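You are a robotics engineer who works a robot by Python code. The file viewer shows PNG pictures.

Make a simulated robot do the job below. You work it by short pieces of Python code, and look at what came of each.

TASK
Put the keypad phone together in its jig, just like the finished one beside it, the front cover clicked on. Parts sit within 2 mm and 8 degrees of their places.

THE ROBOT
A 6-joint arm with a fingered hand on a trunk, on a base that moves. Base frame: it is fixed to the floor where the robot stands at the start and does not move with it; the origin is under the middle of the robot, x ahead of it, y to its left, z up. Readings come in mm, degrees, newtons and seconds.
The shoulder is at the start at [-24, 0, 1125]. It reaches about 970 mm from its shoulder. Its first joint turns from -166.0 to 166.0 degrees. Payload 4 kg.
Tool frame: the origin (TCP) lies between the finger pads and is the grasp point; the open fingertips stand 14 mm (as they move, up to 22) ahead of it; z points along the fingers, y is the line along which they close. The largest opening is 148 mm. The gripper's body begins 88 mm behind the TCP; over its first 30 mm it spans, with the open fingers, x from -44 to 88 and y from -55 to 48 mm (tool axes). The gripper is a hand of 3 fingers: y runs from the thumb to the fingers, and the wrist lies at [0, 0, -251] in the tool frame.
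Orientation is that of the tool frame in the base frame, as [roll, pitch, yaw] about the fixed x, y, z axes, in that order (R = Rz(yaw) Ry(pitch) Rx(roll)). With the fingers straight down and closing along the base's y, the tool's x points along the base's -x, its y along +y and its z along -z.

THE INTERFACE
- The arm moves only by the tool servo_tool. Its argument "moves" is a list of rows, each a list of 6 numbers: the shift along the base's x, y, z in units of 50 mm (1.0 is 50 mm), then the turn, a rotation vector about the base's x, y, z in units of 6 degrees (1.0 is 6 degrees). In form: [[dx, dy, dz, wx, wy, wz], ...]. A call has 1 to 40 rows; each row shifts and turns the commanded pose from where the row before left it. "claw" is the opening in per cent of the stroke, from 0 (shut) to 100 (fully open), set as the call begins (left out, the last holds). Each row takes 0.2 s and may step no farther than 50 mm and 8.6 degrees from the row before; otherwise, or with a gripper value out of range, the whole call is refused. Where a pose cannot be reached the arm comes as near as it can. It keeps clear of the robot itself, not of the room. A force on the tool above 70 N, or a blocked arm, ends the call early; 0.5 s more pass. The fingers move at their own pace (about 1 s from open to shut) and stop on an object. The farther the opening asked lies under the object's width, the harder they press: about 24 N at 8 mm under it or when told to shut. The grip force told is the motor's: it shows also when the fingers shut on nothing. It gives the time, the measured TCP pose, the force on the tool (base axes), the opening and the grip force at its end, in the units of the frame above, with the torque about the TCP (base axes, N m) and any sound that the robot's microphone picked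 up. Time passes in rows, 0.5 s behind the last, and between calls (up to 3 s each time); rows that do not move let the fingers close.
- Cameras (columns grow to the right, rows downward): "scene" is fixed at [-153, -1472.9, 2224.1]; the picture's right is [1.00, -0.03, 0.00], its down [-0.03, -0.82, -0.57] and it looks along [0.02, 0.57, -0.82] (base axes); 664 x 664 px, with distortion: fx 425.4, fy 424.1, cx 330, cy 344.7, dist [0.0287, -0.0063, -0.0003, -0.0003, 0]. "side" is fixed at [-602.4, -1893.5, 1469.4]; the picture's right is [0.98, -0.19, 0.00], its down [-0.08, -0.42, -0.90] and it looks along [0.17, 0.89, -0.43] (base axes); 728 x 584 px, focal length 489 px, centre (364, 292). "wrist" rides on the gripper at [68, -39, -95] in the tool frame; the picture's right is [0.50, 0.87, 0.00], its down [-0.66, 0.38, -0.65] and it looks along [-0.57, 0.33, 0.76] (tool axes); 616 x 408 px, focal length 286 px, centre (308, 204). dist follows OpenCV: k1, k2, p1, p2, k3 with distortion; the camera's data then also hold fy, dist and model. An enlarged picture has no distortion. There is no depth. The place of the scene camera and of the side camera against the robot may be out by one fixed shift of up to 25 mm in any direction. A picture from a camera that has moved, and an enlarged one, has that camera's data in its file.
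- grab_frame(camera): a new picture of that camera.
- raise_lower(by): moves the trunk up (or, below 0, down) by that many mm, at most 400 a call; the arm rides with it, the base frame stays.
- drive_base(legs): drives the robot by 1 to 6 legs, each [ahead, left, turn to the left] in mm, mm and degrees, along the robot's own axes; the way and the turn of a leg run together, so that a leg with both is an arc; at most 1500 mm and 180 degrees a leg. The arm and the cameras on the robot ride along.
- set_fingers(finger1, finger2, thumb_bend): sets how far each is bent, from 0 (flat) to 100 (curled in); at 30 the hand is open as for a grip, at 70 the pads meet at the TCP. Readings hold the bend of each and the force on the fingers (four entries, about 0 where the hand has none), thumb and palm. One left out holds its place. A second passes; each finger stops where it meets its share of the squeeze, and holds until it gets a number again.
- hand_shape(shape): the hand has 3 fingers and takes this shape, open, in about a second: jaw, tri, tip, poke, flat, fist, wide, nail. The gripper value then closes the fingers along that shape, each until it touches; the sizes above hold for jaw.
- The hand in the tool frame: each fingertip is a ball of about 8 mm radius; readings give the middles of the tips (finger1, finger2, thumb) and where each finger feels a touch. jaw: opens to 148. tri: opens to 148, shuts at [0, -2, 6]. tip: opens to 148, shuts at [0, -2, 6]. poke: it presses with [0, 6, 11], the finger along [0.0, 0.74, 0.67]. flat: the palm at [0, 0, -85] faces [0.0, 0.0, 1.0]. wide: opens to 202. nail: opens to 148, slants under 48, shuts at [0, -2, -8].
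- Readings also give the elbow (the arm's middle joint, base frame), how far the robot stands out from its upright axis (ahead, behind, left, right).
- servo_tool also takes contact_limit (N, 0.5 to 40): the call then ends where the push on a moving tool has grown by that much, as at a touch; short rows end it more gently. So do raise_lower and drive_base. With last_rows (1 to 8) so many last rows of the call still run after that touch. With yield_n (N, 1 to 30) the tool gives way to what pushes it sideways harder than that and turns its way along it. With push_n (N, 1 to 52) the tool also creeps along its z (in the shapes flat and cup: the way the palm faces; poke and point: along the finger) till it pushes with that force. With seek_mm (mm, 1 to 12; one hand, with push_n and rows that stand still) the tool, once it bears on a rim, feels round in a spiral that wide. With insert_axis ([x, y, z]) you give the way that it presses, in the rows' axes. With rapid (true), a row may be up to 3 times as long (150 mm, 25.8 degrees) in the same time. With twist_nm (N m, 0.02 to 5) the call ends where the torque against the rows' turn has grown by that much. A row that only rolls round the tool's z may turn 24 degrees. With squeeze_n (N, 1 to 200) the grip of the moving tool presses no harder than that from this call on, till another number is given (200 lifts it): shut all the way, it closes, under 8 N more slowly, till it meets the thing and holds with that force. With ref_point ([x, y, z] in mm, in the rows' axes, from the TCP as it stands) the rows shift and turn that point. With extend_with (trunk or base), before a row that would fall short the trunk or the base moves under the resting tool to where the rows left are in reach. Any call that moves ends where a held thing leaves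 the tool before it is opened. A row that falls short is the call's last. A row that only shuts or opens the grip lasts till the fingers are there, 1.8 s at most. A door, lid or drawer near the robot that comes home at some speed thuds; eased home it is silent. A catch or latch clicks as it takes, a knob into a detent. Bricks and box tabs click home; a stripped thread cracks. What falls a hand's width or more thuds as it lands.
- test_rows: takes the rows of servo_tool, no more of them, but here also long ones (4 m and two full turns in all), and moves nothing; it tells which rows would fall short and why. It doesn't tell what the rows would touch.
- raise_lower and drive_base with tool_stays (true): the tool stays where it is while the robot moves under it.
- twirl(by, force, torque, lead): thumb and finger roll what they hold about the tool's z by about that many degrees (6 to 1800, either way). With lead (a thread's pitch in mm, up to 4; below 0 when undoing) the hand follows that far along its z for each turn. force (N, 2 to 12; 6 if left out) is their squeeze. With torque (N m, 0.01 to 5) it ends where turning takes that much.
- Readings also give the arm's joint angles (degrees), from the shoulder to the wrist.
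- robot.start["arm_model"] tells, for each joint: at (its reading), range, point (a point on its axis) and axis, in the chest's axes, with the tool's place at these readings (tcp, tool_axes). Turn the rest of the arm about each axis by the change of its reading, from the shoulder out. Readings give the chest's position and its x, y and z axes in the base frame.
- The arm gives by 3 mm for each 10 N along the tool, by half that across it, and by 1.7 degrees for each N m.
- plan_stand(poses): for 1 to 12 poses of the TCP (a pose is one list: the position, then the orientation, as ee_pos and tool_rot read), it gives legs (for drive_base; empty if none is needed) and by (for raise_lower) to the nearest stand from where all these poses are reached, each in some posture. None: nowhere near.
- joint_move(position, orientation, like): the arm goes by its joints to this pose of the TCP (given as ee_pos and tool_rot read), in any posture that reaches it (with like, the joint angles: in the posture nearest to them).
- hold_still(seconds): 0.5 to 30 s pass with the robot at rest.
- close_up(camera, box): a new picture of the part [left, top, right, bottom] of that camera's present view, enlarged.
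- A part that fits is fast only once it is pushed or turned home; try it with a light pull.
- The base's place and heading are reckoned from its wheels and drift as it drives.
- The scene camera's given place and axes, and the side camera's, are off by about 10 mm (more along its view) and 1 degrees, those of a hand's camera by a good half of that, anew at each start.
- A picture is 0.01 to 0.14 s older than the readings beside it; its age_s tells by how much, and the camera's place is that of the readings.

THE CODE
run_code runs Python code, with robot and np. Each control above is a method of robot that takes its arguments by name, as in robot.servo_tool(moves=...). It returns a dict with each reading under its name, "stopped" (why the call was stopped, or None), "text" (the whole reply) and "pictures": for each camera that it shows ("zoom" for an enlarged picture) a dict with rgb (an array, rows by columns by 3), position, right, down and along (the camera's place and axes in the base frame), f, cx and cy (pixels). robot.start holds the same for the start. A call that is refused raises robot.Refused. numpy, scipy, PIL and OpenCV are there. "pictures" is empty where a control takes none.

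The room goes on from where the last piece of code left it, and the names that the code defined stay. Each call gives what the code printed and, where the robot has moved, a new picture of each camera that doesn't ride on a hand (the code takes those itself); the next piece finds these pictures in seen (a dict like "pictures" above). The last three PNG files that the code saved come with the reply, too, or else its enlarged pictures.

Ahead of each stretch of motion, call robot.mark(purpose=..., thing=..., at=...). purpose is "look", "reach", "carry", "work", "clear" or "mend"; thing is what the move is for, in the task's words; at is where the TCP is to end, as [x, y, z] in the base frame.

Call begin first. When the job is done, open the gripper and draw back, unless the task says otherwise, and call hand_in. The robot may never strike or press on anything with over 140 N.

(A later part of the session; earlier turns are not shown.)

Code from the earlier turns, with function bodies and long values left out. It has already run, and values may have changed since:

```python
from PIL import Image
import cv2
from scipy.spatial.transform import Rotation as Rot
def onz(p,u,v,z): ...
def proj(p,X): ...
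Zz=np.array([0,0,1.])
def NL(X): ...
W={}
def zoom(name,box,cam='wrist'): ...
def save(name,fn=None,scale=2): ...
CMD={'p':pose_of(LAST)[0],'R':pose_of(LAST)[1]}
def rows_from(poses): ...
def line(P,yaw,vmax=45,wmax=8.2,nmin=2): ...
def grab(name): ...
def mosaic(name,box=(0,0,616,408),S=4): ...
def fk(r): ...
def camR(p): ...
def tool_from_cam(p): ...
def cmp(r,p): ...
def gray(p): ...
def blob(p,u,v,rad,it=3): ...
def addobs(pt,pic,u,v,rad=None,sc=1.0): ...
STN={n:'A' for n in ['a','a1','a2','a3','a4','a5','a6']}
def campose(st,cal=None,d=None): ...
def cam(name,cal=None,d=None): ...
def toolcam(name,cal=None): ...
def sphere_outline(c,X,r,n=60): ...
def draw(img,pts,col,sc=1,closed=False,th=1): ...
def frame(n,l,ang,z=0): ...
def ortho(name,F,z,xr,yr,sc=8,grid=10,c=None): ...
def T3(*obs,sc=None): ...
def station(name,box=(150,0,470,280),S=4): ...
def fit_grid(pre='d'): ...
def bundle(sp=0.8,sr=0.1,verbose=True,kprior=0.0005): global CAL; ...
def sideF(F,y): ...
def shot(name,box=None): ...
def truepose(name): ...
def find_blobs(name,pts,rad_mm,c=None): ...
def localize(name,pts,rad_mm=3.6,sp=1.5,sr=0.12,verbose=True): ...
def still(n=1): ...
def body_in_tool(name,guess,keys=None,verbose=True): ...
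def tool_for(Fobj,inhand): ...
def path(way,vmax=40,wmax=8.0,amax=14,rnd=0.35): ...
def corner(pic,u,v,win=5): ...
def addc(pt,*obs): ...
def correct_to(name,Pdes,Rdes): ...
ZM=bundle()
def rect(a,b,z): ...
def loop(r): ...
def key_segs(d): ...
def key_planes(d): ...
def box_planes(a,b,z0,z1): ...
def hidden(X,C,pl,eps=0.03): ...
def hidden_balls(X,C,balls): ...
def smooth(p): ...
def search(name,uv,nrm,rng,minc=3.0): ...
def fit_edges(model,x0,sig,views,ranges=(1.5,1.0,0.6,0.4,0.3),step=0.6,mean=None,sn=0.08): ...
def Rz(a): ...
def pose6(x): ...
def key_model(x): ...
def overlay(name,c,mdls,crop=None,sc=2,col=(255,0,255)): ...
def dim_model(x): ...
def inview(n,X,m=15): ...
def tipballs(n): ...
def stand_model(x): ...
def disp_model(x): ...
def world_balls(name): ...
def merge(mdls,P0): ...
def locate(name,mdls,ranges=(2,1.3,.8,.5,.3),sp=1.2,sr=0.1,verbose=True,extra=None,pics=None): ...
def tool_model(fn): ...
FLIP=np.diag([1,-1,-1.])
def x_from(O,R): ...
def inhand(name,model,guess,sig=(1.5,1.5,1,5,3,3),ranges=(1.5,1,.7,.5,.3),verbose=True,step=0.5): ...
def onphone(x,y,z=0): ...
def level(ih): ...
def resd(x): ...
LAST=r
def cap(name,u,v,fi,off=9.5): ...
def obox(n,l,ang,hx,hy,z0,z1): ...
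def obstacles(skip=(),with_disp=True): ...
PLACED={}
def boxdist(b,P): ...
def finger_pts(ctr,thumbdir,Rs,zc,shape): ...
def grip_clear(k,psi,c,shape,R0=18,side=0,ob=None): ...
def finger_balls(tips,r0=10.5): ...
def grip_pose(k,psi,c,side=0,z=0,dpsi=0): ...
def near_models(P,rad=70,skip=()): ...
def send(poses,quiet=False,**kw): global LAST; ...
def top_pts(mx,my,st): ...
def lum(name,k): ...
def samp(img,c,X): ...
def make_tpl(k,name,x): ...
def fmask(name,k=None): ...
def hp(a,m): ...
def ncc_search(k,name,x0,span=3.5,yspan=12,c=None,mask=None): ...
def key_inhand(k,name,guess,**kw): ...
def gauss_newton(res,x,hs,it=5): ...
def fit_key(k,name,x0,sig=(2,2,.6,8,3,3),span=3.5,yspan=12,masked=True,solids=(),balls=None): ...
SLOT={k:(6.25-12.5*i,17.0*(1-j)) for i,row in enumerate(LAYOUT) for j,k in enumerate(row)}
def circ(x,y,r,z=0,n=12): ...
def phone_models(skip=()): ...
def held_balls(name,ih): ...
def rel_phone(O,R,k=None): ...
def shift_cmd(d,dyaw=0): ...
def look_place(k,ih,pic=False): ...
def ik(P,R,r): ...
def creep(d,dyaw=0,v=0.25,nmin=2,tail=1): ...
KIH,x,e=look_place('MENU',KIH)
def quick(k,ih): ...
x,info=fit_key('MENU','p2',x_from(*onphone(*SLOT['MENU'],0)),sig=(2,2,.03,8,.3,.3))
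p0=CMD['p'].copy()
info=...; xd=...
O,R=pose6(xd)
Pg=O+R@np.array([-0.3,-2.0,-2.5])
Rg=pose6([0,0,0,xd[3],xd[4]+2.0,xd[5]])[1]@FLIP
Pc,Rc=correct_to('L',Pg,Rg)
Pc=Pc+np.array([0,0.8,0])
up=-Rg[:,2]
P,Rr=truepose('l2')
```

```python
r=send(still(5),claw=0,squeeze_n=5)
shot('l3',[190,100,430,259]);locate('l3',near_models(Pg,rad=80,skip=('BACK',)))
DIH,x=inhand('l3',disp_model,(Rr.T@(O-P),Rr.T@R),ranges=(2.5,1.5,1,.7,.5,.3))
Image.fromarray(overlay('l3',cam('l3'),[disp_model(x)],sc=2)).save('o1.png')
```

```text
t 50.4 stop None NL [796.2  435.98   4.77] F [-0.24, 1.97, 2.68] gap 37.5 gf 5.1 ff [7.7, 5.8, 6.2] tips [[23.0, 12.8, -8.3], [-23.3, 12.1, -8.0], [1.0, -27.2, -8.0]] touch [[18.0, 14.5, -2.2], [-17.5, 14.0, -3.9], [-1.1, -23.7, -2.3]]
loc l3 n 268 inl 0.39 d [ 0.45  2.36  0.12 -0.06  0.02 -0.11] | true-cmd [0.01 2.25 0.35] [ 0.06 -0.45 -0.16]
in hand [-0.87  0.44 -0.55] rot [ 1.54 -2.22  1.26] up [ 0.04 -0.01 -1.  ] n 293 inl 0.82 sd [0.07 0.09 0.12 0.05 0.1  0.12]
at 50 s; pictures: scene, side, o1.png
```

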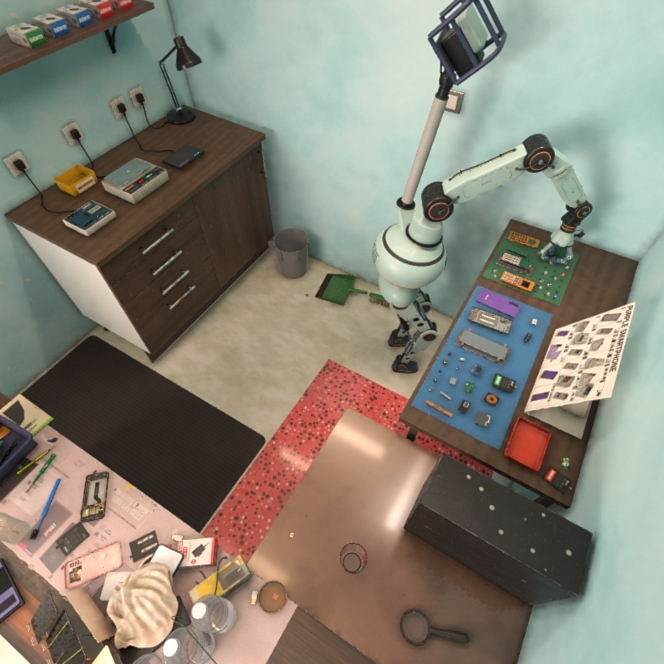

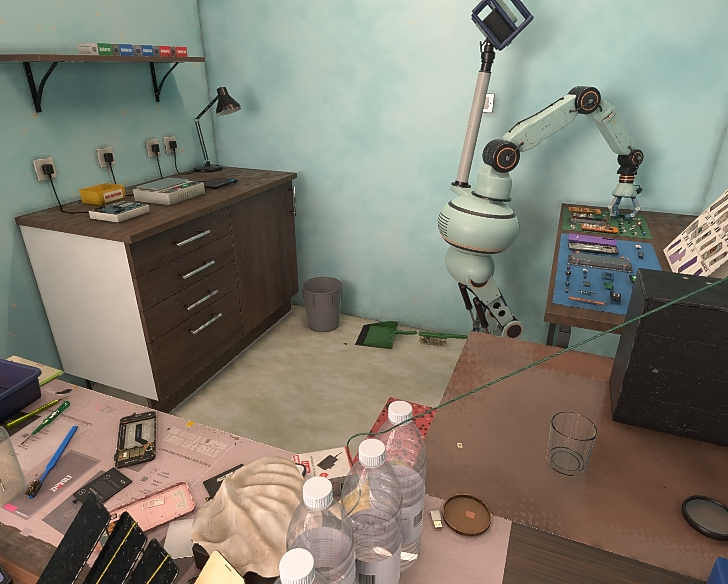

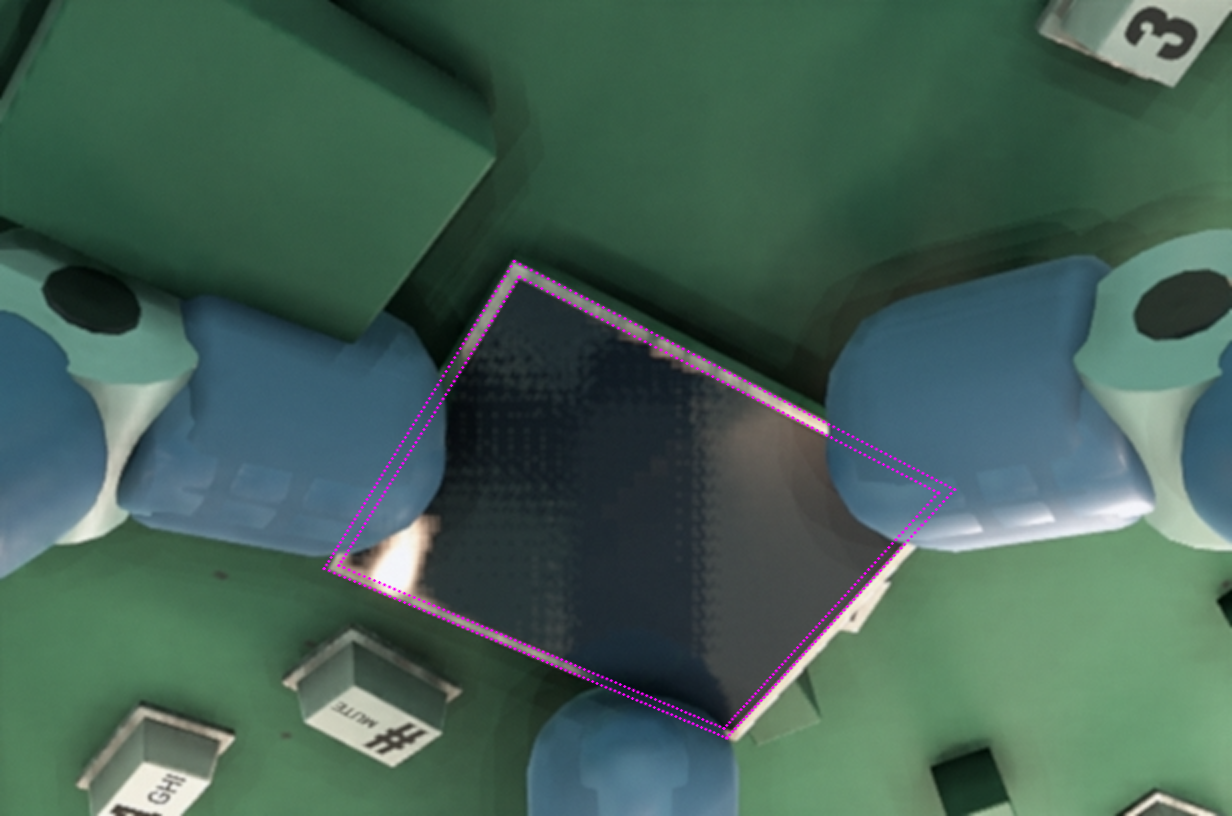

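```python
def disp_inhand(name,guess,sig=(1.5,1.5,1,5,3,3)):
    best=None
    for dx in (-1,0,1):
        for dy in (-1,0,1):
            P,R=truepose(name);x0=x_from(P+R@(guess[0]+[dx,dy,0]),R@guess[1])
            x,info=fit_edges(disp_model,x0,sig,[(name,cam(name),world_balls(name))],ranges=(1,.6,.4,.3),step=0.8,mean=x_from(P+R@guess[0],R@guess[1]))
            if best is None or info['inl']>best[1]['inl']: best=(x,info)
    x,info=best;O,Ro=pose6(x);t=R.T@(O-P);Rb=R.T@Ro
    print('display in hand',t,Rot.from_matrix(Rb@FLIP).as_rotvec(degrees=True),info['inl']);return (t,Rb),x
DIH,x=disp_inhand('l3',(np.array([0,0.3,-2.2]),FLIP))
robot.mark(purpose='carry',thing='display into its nest',at=onphone(34.8,0,1.5)[0].tolist())
p0=CMD['p'].copy();R0=CMD['R'].copy()
r=send([(p0+Zz*h,R0) for h in (3,8,8,8)])
shot('l4',[190,100,430,259]);DIH,x=disp_inhand('l4',DIH)
Image.fromarray(overlay('l4',cam('l4'),[disp_model(x)],sc=2)).save('o1.png')
```

```text
display in hand [ 0.03  0.35 -1.87] [-1.64 -1.36  0.36] 0.96
t 51.3 stop None NL [795.71 434.71  10.47] F [0.03, -0.08, 0.34] gap 37.6 gf 3.2 ff [6.8, 6.0, 1.7] tips [[23.0, 12.8, -8.3], [-23.3, 12.1, -8.0], [1.0, -27.2, -8.0]] touch [[18.3, 15.4, -2.2], [-18.5, 15.2, -1.8], [-1.0, -21.5, -0.7]]
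display in hand [ 1.18  0.43 -2.79] [-0.71 -2.14  0.72] 0.97
at 51 s; pictures: scene, side, o1.png
```

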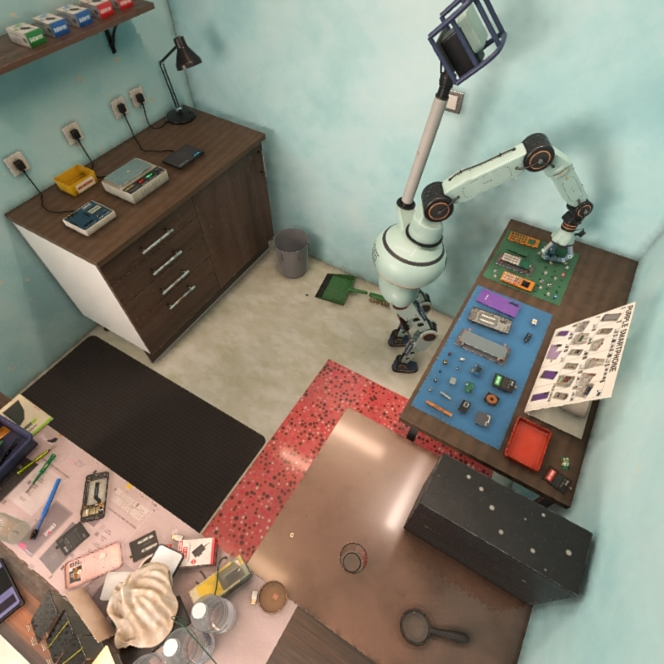

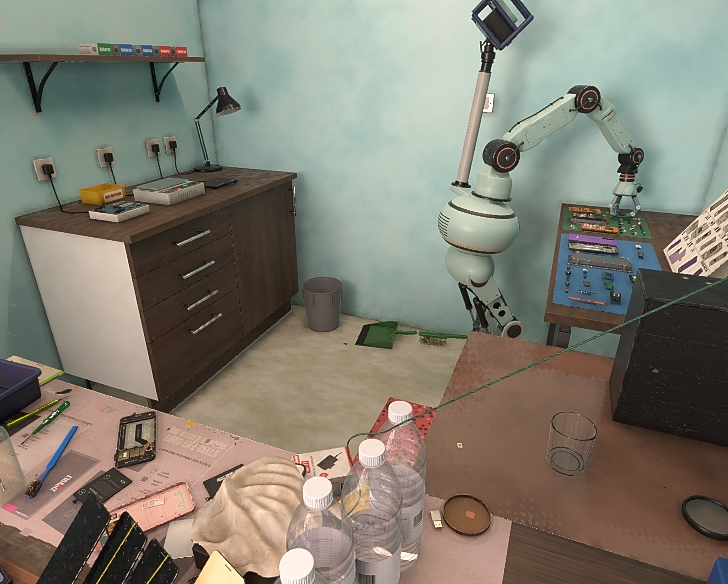

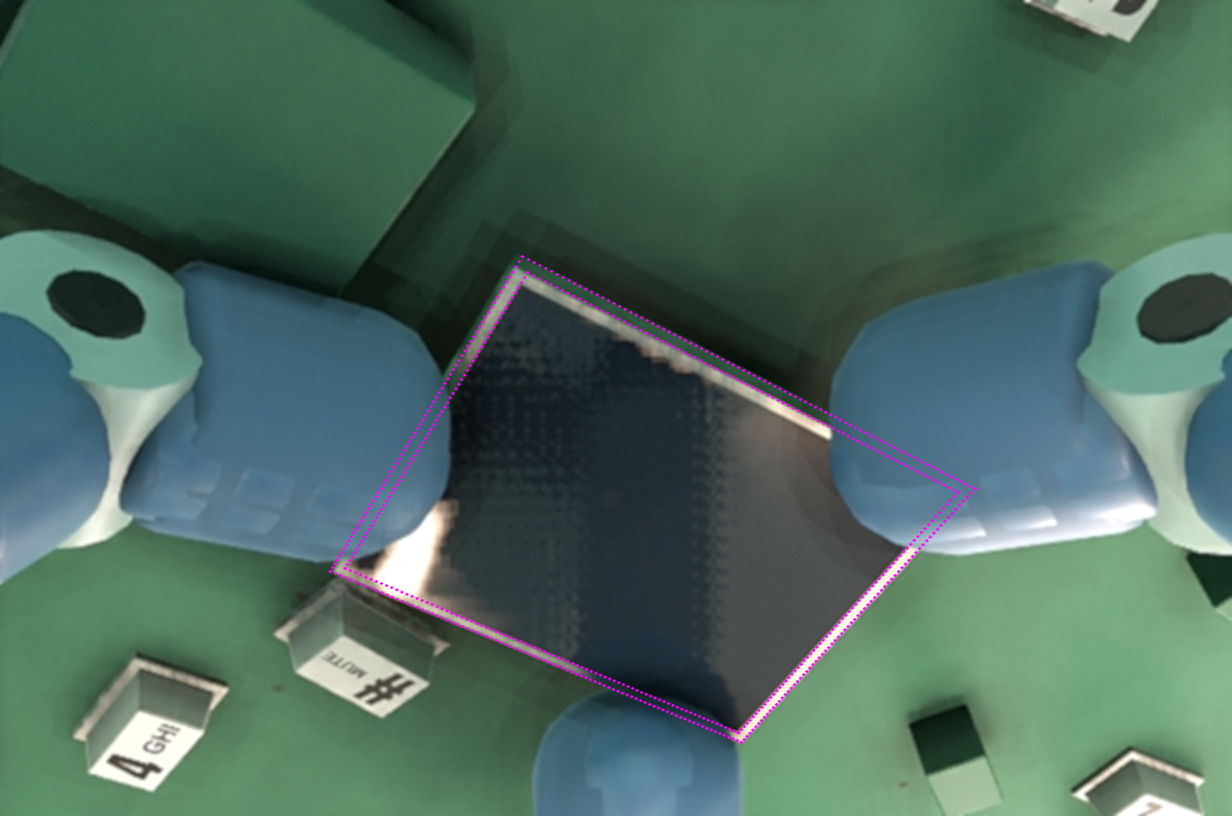

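```python
def fit_disp(name,x0,sig=(1.5,1.5,1,5,3,3),balls=None,ranges=(2,1.2,.7,.5,.4),solids=()):
    """fits the middle line of the bright border"""
    c=cam(name);x=np.array(x0,float);mean=x.copy();sig=np.array(sig,float)
    g=cv2.GaussianBlur(W[name]['rgb'][...,0].astype(np.float32),(0,0),1.0)
    segs=np.array(loop(rect(17.5,21.5,0)));si=np.repeat(np.arange(4),50);tt=np.tile(np.linspace(.04,.96,50),4)
    Xl=segs[si,0]*(1-tt[:,None])+segs[si,1]*tt[:,None];dl=segs[si,1]-segs[si,0];nl=np.c_[dl[:,1],-dl[:,0],dl[:,2]];nl/=np.linalg.norm(nl,axis=1)[:,None]
    for rg in ranges:
        O,R=pose6(x);X=O+Xl@R.T;vis=~hidden_balls(X,c['position'],world_balls(name) if balls is None else balls)
        for s_ in solids: vis&=~hidden(X,c['position'],s_)
        uv=proj(c,X);h,w=g.shape;vis&=(uv>8).all(1)&(uv[:,0]<w-8)&(uv[:,1]<h-8)
        s=np.arange(-rg-1,rg+1.01,.05);pr=samp(g,c,X[:,None]+s[None,:,None]*(nl@R.T)[:,None])
        cs=np.cumsum(pr,1);k=np.arange(20,len(s)-20)
        mid=(cs[:,k+8]-cs[:,k-9])/17;sc=mid-0.5*((cs[:,k+20]-cs[:,k+11])/9+(cs[:,k-12]-cs[:,k-20])/8)
        i=sc.argmax(1);ok=vis&(sc.max(1)>15)&(i>0)&(i<len(k)-1)
        q=proj(c,X+s[k][i][:,None]*(nl@R.T))[ok];t2=proj(c,X+.01*dl@R.T)-uv;t2/=np.linalg.norm(t2,axis=1)[:,None];nr=np.c_[t2[:,1],-t2[:,0]][ok];ppm=c['f']/((O-c['position'])@c['along'])
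        def res(x):
            O,R=pose6(x);a=((proj(c,O+Xl[ok]@R.T)-q)*nr).sum(1)/ppm/.1;kk=max(rg/.4,1);return np.r_[np.sign(a)*kk*np.sqrt(np.log1p((a/kk)**2)),(x-mean)/sig]
        x=gauss_newton(res,x,[.02]*3+[.1]*3,it=6)
    a=res(x)[:-6];return x,dict(n=int(ok.sum()),inl=round(float((np.abs(a)<1.2).sum()/vis.sum()),2))
def disp_inhand(name,guess,sig=(1.5,1.5,1,5,3,3)):
    P,R=truepose(name);x,info=fit_disp(name,x_from(P+R@guess[0],R@guess[1]),sig)
    O,Ro=pose6(x);t=R.T@(O-P);Rb=R.T@Ro
    print('display in hand',t,Rot.from_matrix(Rb@FLIP).as_rotvec(degrees=True),info);return (t,Rb),x
g0=(np.array([0,0.5,-2.0]),FLIP)
disp_inhand('l3',g0);DIH,x=disp_inhand('l4',g0)
Pt,Rt=tool_for(onphone(34.8,0,2.3),level(DIH))
p0=CMD['p'].copy()
r=send(path([(np.r_[p0[:2],ZM+24],CMD['R']),(np.r_[(p0*.6+Pt*.4)[:2],ZM+42],Rt),(np.r_[Pt[:2],ZM+43],Rt),(Pt+Zz*4.5,Rt)],vmax=30,amax=10))
shot('p1',[150,95,470,307]);locate('p1',phone_models())
DIH,x=disp_inhand('p1',DIH);print(rel_phone(*pose6(x))-[34.8,0,2.3,0,0,0])
Image.fromarray(overlay('p1',cam('p1'),phone_models()+[disp_model(x)],sc=2)).save('o1.png')
```

```text
display in hand [-0.11  0.4  -1.7 ] [-1.86 -1.42  0.4 ] {'n': 109, 'inl': 0.99}
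display in hand [-0.23  0.87 -1.73] [-1.85 -0.48 -0.2 ] {'n': 108, 'inl': 0.95}
t 53.7 stop stopped in row 9: the held thing left the tool; the commanded pose is now the measured one NL [700.14 316.01  35.77] F [-1.3, 0.3, 0.7] gap 35.2 gf 4.3 ff [5.8, 7.2, 0.0] tips [[21.5, 10.4, -9.3], [-23.2, 11.2, -9.5], [-0.1, -22.7, -10.3]] touch [[16.9, 12.1, -1.4], [-18.2, 11.4, -1.4], None]
loc p1 n 363 inl 0.81 d [ 0.75 -0.62  0.16 -0.01  0.   -0.03] | true-cmd [ 1.2  -0.07 -0.29] [ 0.01 -0.03  0.02]
display in hand [-0.54  2.35 -1.61] [2.42 1.84 2.87] {'n': 30, 'inl': 0.29}
[-0.14 -0.06  7.03  2.45 -1.97 -2.98]
at 54 s; pictures: scene, side, o1.png
```

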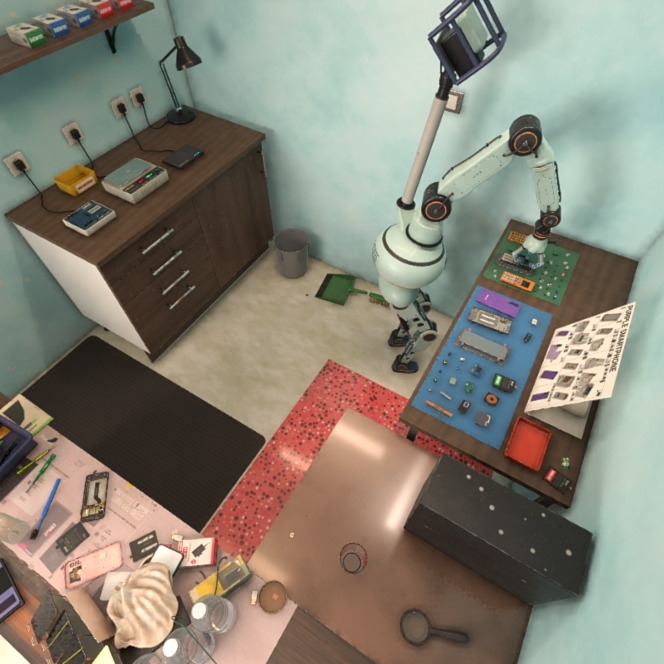

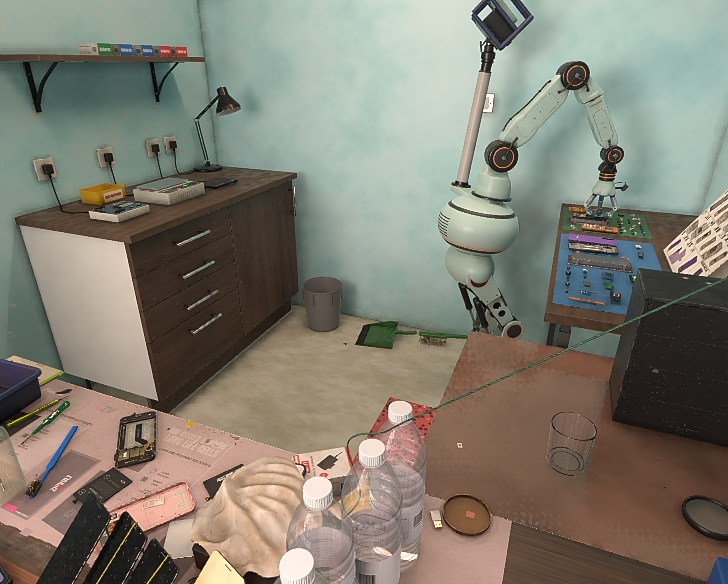

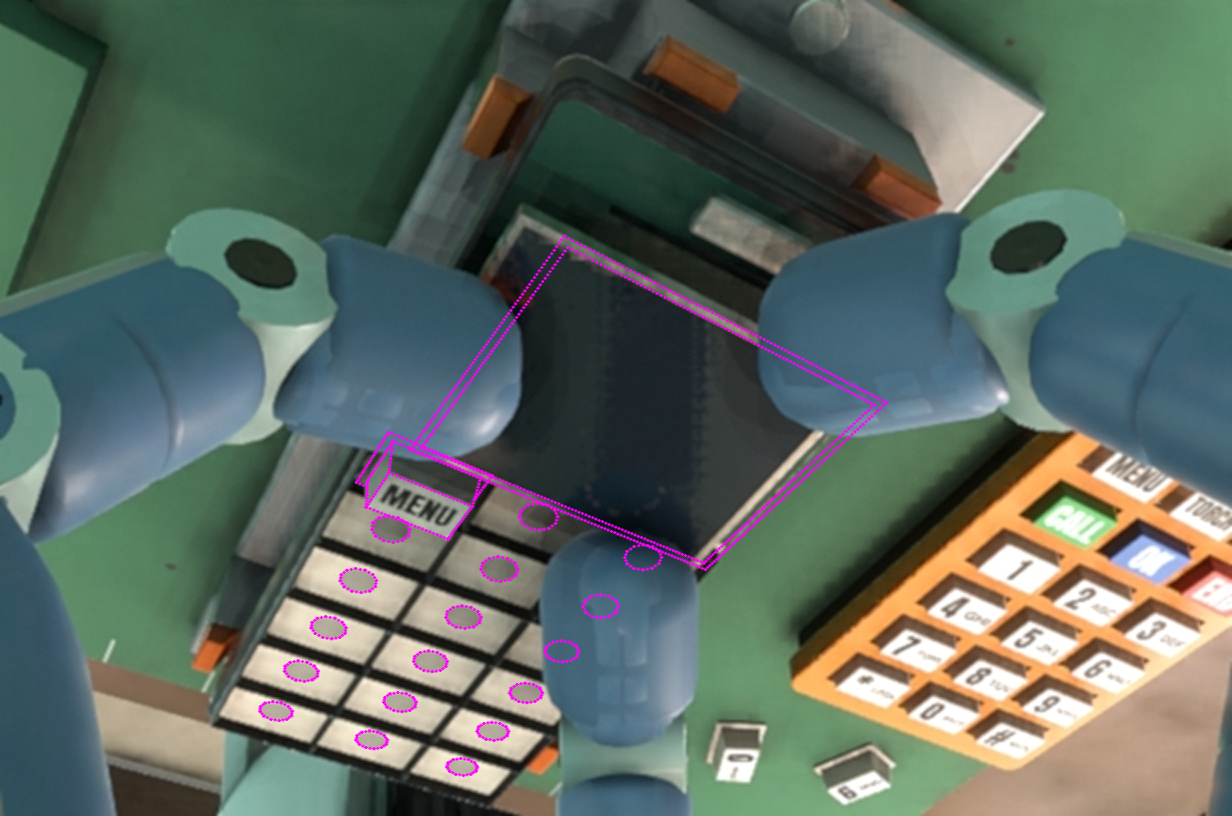

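```python
shot('p1',[150,95,470,307]);locate('p1',phone_models())
shot('p2',[225,130,395,243]);STN['p2']='p1'
im=W['p2']['rgb'].astype(np.float32);Image.fromarray((255*(im/255)**0.6).astype(np.uint8)).resize((1232,816),Image.LANCZOS).save('o1.png')
zoom('x1',[580,190,625,226],'side');save('x1',scale=1.4)
zoom('x2',[505,235,555,285],'scene');save('x2',scale=1.4)
```

```text
loc p1 n 363 inl 0.82 d [ 0.6  -0.59  0.02 -0.03  0.01 -0.06] | true-cmd [ 1.07 -0.04 -0.35] [-0.01 -0.03 -0.01]
at 58 s; pictures: o1.png, x1.png, x2.png
```

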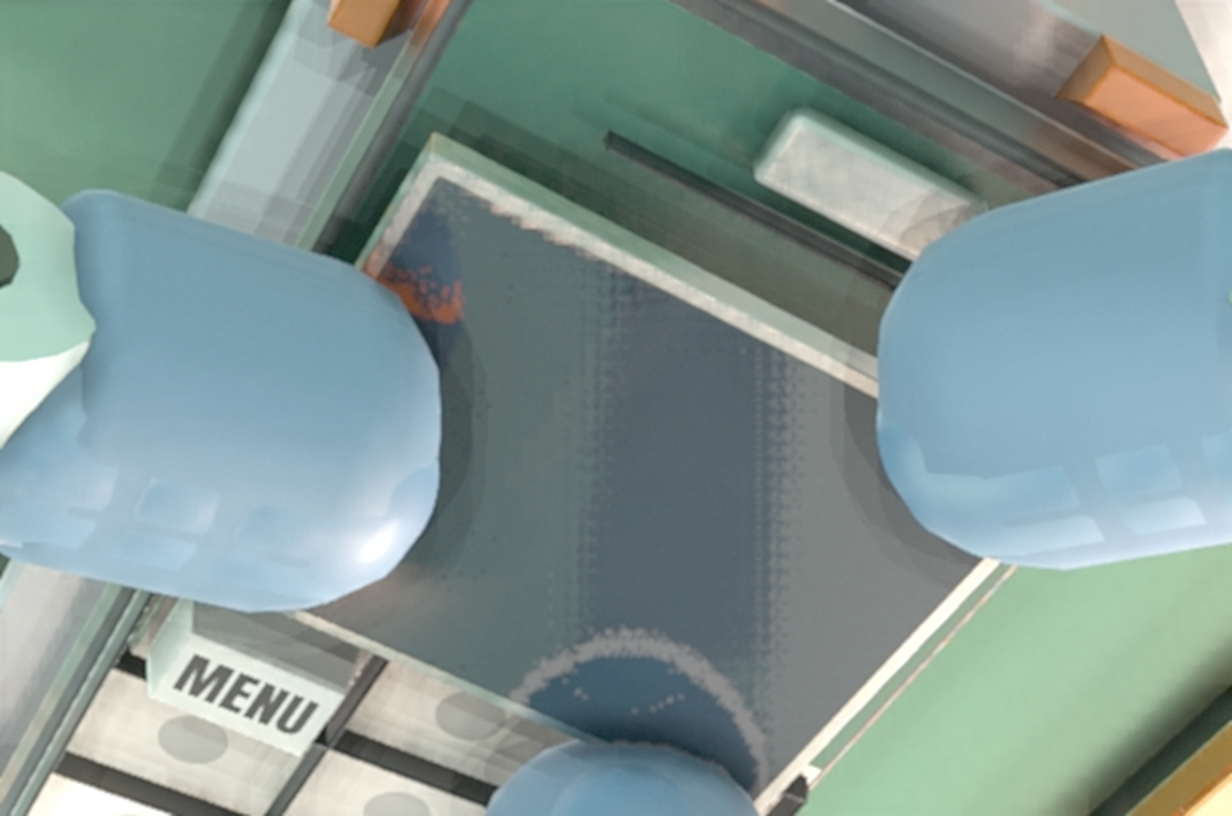

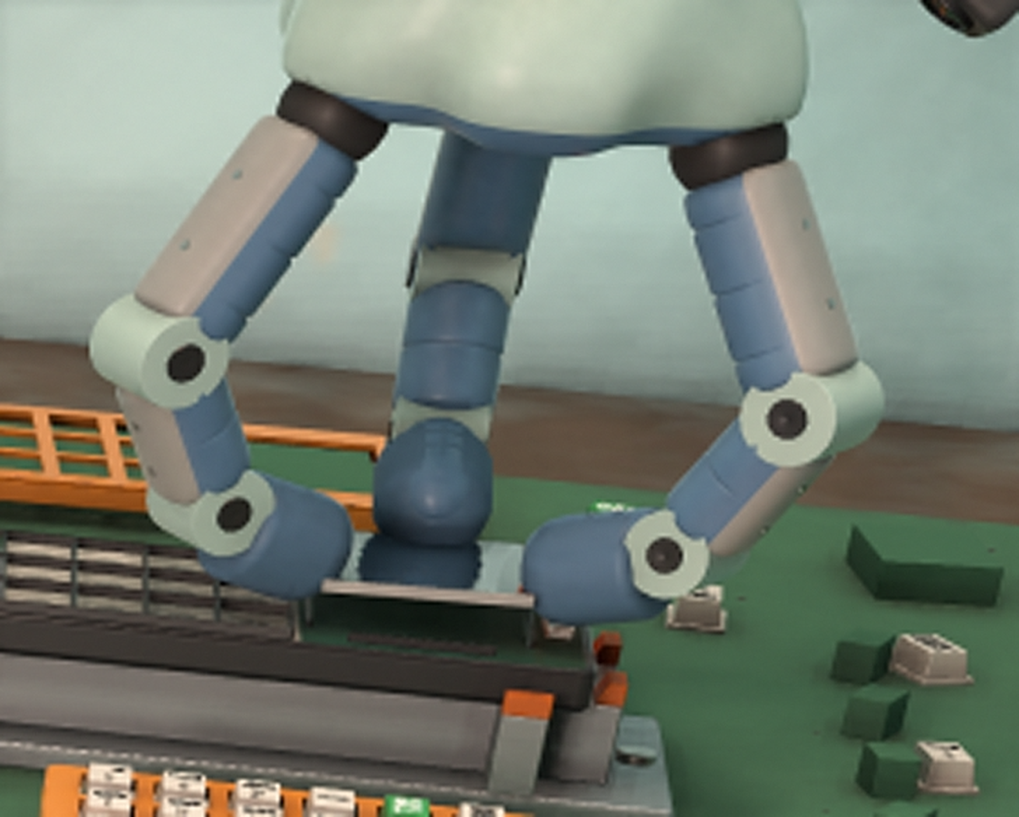

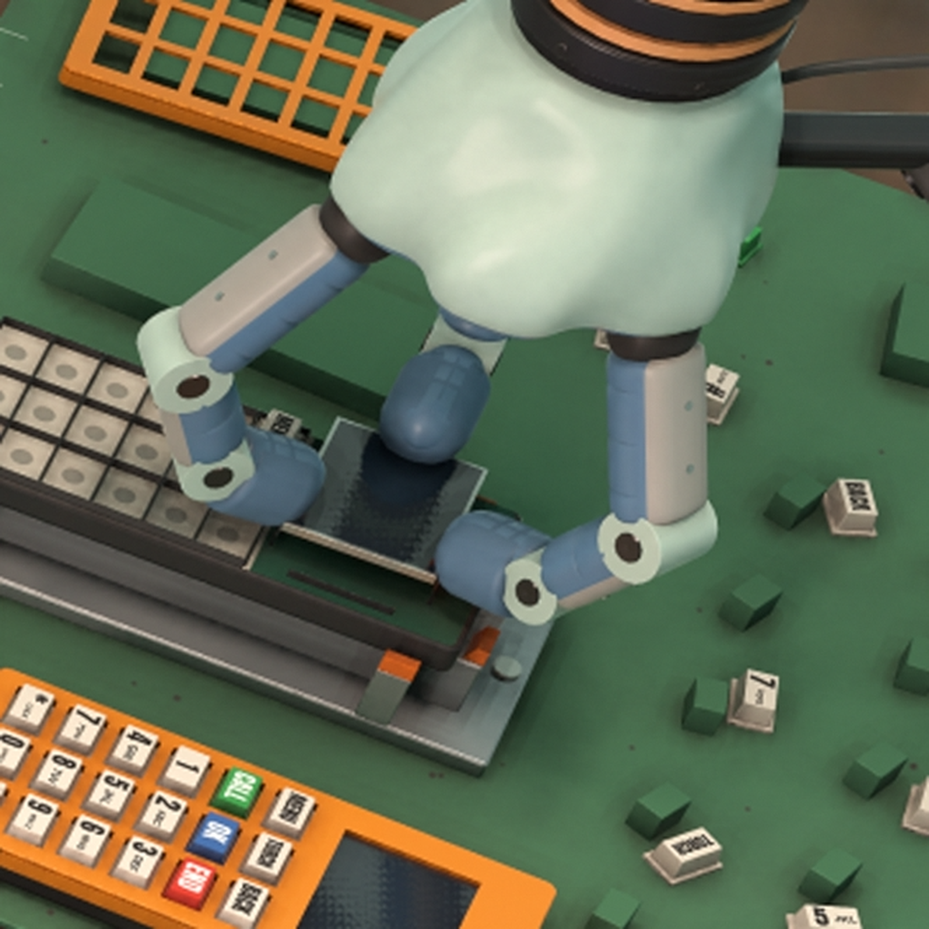

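```python
best=None
for dy in (-4,-2.5,-1):
    for rx in (-6,0,6):
        P,R=truepose('p2');x0=x_from(P+R@np.array([-0.8,dy,-1.5]),R@Rot.from_euler('x',rx,degrees=True).as_matrix()@FLIP)
        x,info=fit_disp('p2',x0,sig=(2,3,1.5,5,8,3))
        if best is None or info['inl']>best[1]['inl']: best=(x,info)
x,info=best;print(info,rel_phone(*pose6(x))-[34.8,0,2.3,0,0,0])
O,Ro=pose6(x);DIH=(R.T@(O-P),R.T@Ro);print(DIH[0],Rot.from_matrix(DIH[1]@FLIP).as_rotvec(degrees=True))
Image.fromarray(overlay('p2',cam('p2'),[disp_model(x)],sc=2)).save('o1.png')
```

```text
{'n': 89, 'inl': 0.91} [-0.58  3.8   7.05 -2.46 -1.51 -0.02]
[-0.86 -1.56 -1.68] [-2.47  1.38 -0.12]
at 58 s; pictures: o1.png
```

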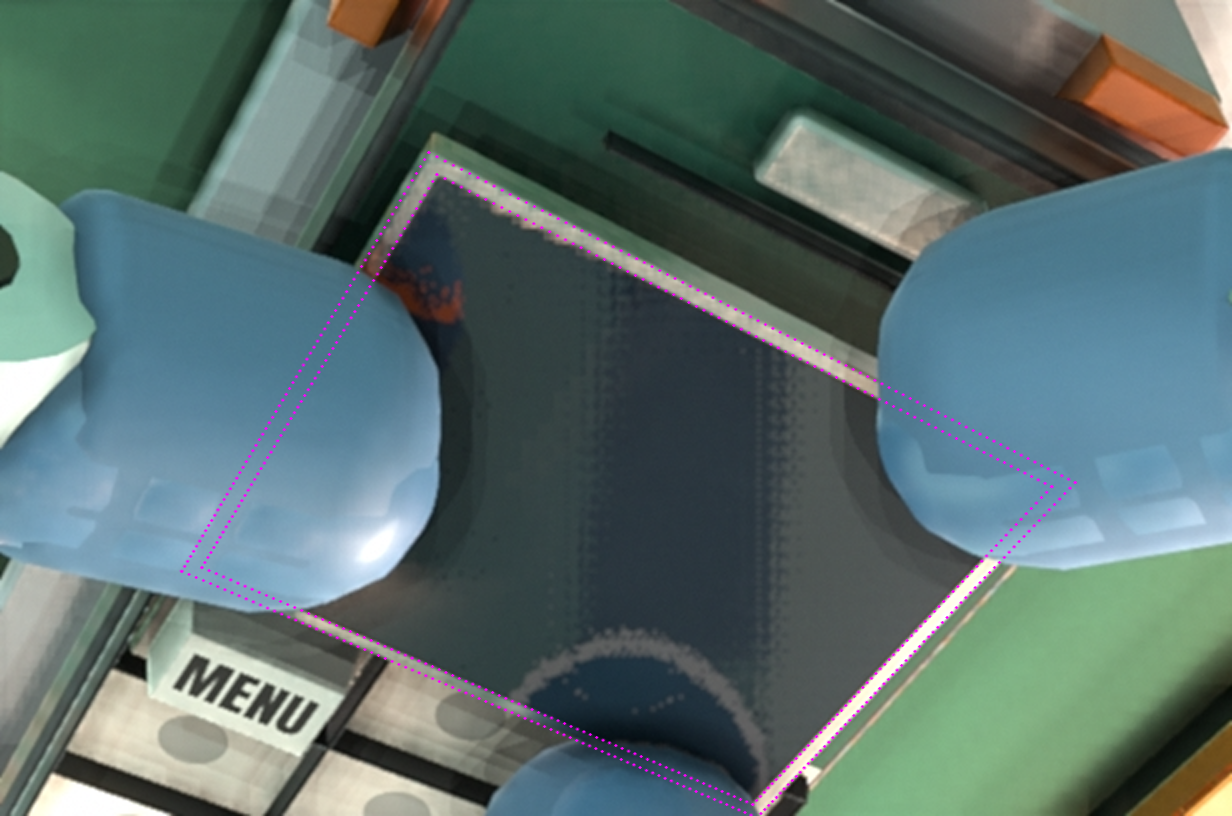

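```python
def look_disp(ih):
    shot('p1',[150,95,470,307]);locate('p1',phone_models(),verbose=False)
    shot('p2',[225,140,395,253]);STN['p2']='p1'
    ih,x=disp_inhand('p2',ih,sig=(1,1,.5,3,3,2));e=rel_phone(*pose6(x))-[34.8,0,2.3,0,0,0];print('display vs nest',e);return ih,x,e
e=rel_phone(*pose6(x))-[34.8,0,2.3,0,0,0]
Pc,Rc=shift_cmd([-e[0],-e[1],3.0-e[2]],-e[5]);p0=CMD['p'].copy()
r=send([(p0*.4+Pc*.6+Zz*.8,Rc),(Pc+Zz*.5,Rc),(Pc,Rc)])
DIH,x,e=look_disp(DIH)
for i in range(4):
    if np.abs(e[:2]).max()<0.3: break
    r=send(creep([-e[0]*.7,-e[1]*.7,(2.4-e[2])*.7],-e[5]*.7,nmin=1,v=2,tail=0))
    DIH,x,e=look_disp(DIH)
Image.fromarray(overlay('p2',cam('p2'),[disp_model(x)],sc=2)).save('o1.png')
```

```text
t 60.7 stop None NL [701.43 314.58  31.67] F [0.4, 0.1, 0.1] gap 34.5 gf 5.7 ff [6.5, 8.7, 0.1] tips [[21.5, 10.4, -9.3], [-23.2, 11.2, -9.5], [-0.1, -22.7, -10.3]] touch [[17.1, 11.8, -1.3], [-17.4, 11.1, -1.6], None]
display in hand [-0.92 -1.47 -1.54] [-2.53  1.26 -0.07] {'n': 93, 'inl': 0.94}
display vs nest [ 0.08  0.82  3.11 -2.52 -1.38 -0.08]
t 62.0 stop None NL [700.77 312.48  31.47] F [-0.3, 0.4, -0.6] gap 34.5 gf 5.6 ff [6.5, 8.7, 0.1] tips [[21.5, 10.4, -9.3], [-23.2, 11.2, -9.5], [-0.1, -22.7, -10.3]] touch [[17.3, 11.8, -2.4], [-17.4, 11.2, -0.4], None]
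display in hand [-0.85 -1.55 -1.65] [-2.51  1.34 -0.1 ] {'n': 92, 'inl': 0.94}
display vs nest [-0.14 -0.58  3.31 -2.4  -1.47 -0.09]
t 63.0 stop None NL [700.8  312.62  31.47] F [-0.2, 0.0, -0.1] gap 34.5 gf 5.2 ff [6.5, 8.7, 0.0] tips [[21.5, 10.4, -9.3], [-23.2, 11.2, -9.5], [-0.1, -22.7, -10.3]] touch [[16.6, 12.8, -1.8], [-17.3, 11.1, -1.2], None]
display in hand [-0.85 -1.56 -1.67] [-2.53  1.37 -0.09] {'n': 92, 'inl': 0.94}
display vs nest [-0.18 -0.47  3.28 -2.43 -1.48 -0.09]
t 64.1 stop None NL [700.68 312.06  31.37] F [1.3, 0.2, 0.0] gap 34.5 gf 5.1 ff [6.5, 8.6, 0.1] tips [[21.5, 10.4, -9.3], [-23.2, 11.2, -9.5], [-0.1, -22.7, -10.3]] touch [[17.0, 12.3, -2.5], [-18.1, 10.6, -2.0], None]
display in hand [-0.9  -1.54 -1.54] [-2.67  1.42 -0.05] {'n': 91, 'inl': 0.93}
display vs nest [ 0.64  0.13  2.16 -2.67 -1.54 -0.09]
t 65.4 stop None NL [700.1  314.43  31.07] F [0.2, -0.2, -0.2] gap 34.5 gf 4.8 ff [6.4, 8.8, 0.1] tips [[21.5, 10.4, -9.3], [-23.2, 11.2, -9.5], [-0.1, -22.7, -10.3]] touch [[17.1, 11.7, -2.1], [-17.8, 11.2, -1.0], None]
display in hand [-0.9  -1.49 -1.56] [-2.49  1.29 -0.1 ] {'n': 93, 'inl': 0.92}
display vs nest [-0.86  0.42  2.15 -2.41 -1.42 -0.02]
at 66 s; pictures: scene, side, o1.png
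```

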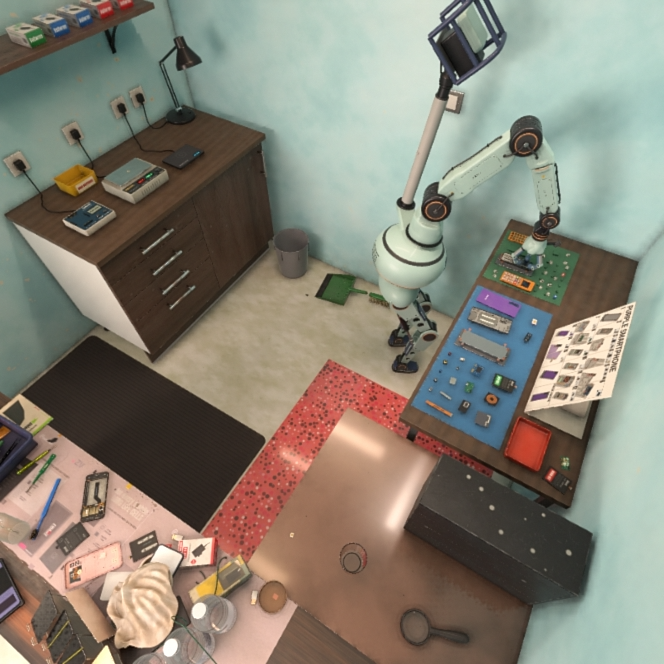

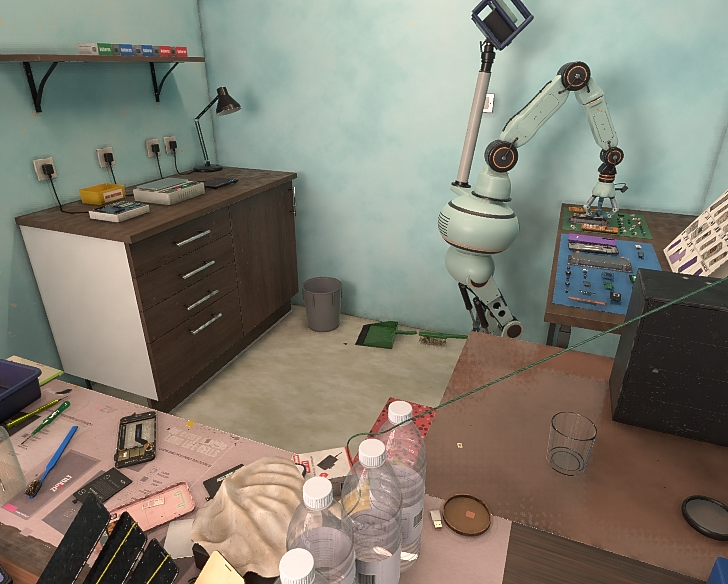

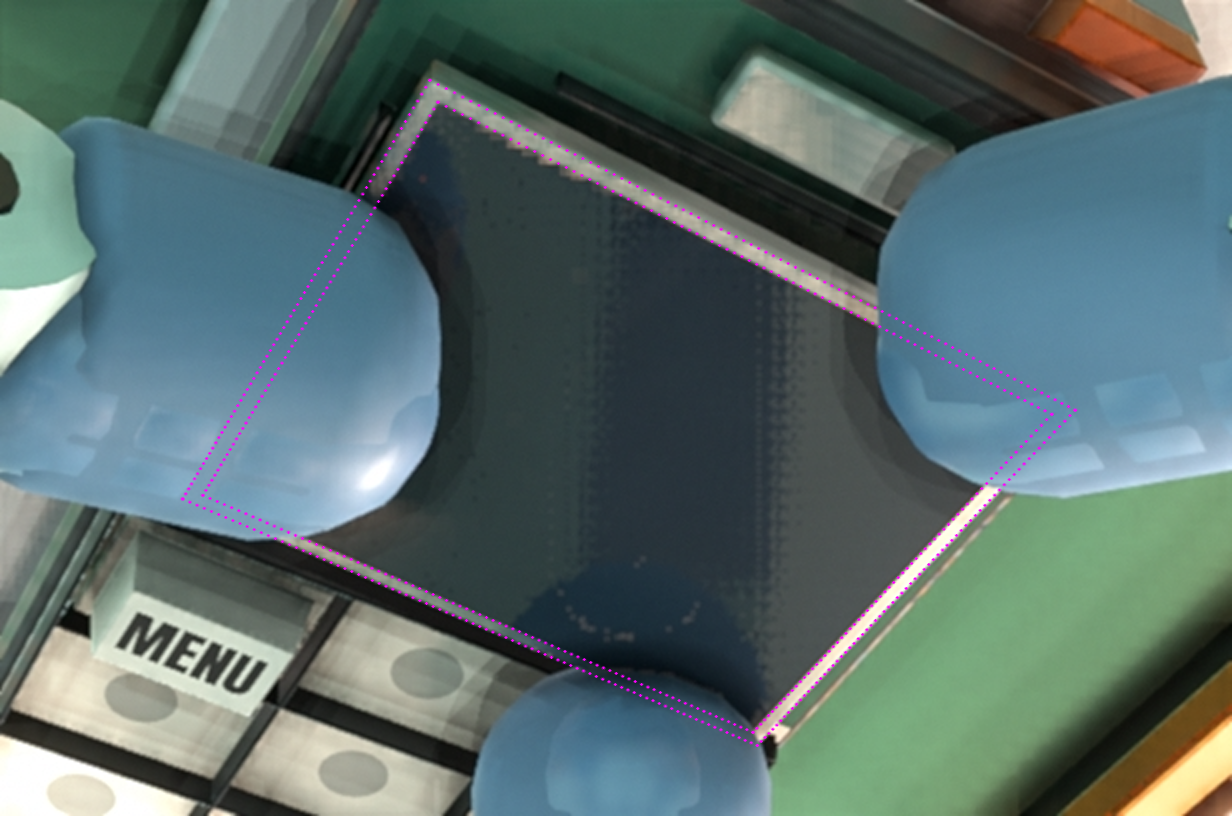

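```python
for i in range(5):
    if np.abs(e[:2]).max()<0.45: break
    r=send(creep([-e[0]*.5,-e[1]*.5,(1.8-e[2])*.5],0,nmin=1,v=2,tail=0),quiet=True)
    DIH,x,e=look_disp(DIH);print(r['contact_force'],r['finger forces'],r['joint angles'])
if np.abs(e[:2]).max()<0.45:
    robot.mark(purpose='clear',thing='display',at=(CMD['p']+Zz*25).tolist())
    r=send(still(1),claw=30)
    shot('p1',[150,95,470,307]);locate('p1',phone_models())
    shot('p2',[225,140,395,253]);STN['p2']='p1'
    x,info=fit_disp('p2',x_from(*onphone(34.8,0,2.3)),sig=(1.5,1.5,1,3,3,3));print(rel_phone(*pose6(x))-[34.8,0,2.3,0,0,0],info)
    Image.fromarray(overlay('p2',cam('p2'),[disp_model(x)],sc=2)).save('o1.png')
```

```text
display in hand [-0.89 -1.5  -1.59] [-2.47  1.31 -0.09] {'n': 91, 'inl': 0.92}
display vs nest [-0.72  0.38  2.2  -2.41 -1.44 -0.05]
[0.8, 0.3, -0.2] [6.5, 8.7, 0.1, 0.1, 0.0, 0.0] [16.0, 25.4, 0.0, 119.1, 4.4, 28.2, 103.4]
display in hand [-0.92 -1.59 -1.64] [-2.48  1.45 -0.27] {'n': 93, 'inl': 0.95}
display vs nest [ 0.52  0.05  1.21 -2.47 -1.53  0.1 ]
[-0.4, 0.7, -0.4] [6.5, 8.7, 0.0, 0.0, 0.0, 0.0] [16.1, 25.7, 0.0, 118.8, 4.5, 28.2, 103.3]
display in hand [-1.03 -1.54 -1.51] [-2.6   1.35 -0.23] {'n': 91, 'inl': 0.92}
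display vs nest [-0.42 -0.48  1.11 -2.55 -1.47  0.09]
[-1.1, 0.1, 0.1] [6.7, 8.5, 0.1, 0.0, 0.0, 0.0] [16.1, 25.6, 0.0, 119.0, 4.5, 28.1, 103.3]
display in hand [-1.   -1.53 -1.6 ] [-2.31  1.34 -0.32] {'n': 91, 'inl': 0.91}
display vs nest [-0.09  0.74  2.15 -2.26 -1.45  0.16]
[0.3, 0.5, 0.2] [6.8, 8.1, 0.1, 0.0, 0.0, 0.0] [16.0, 25.5, 0.0, 118.9, 4.4, 28.3, 103.5]
display in hand [-1.02 -1.59 -1.56] [-2.68  1.47 -0.22] {'n': 90, 'inl': 0.93}
display vs nest [ 0.41 -0.13  2.04 -2.59 -1.54 -0.  ]
[0.4, -0.4, -0.9] [6.8, 8.2, 0.1, 0.1, 0.0, 0.0] [16.1, 25.5, 0.0, 118.8, 4.4, 28.3, 103.3]
t 74.9 stop None NL [702.35 312.79  31.77] F [0.07, -0.13, -0.16] gap 42.5 gf 0.1 ff [0.1, 0.2, 0.0] tips [[25.9, 15.1, -7.8], [-26.6, 15.0, -8.4], [1.1, -30.1, -8.3]] touch None
loc p1 n 450 inl 0.81 d [ 0.24  1.04 -1.27 -0.06 -0.03 -0.02] | true-cmd [1.3  0.3  0.47] [ 0.06 -0.02 -0.35]
[-0.07  0.    0.05 -2.56  0.4   0.8 ] {'n': 80, 'inl': 0.55}
at 75 s; pictures: scene, side, o1.png
```

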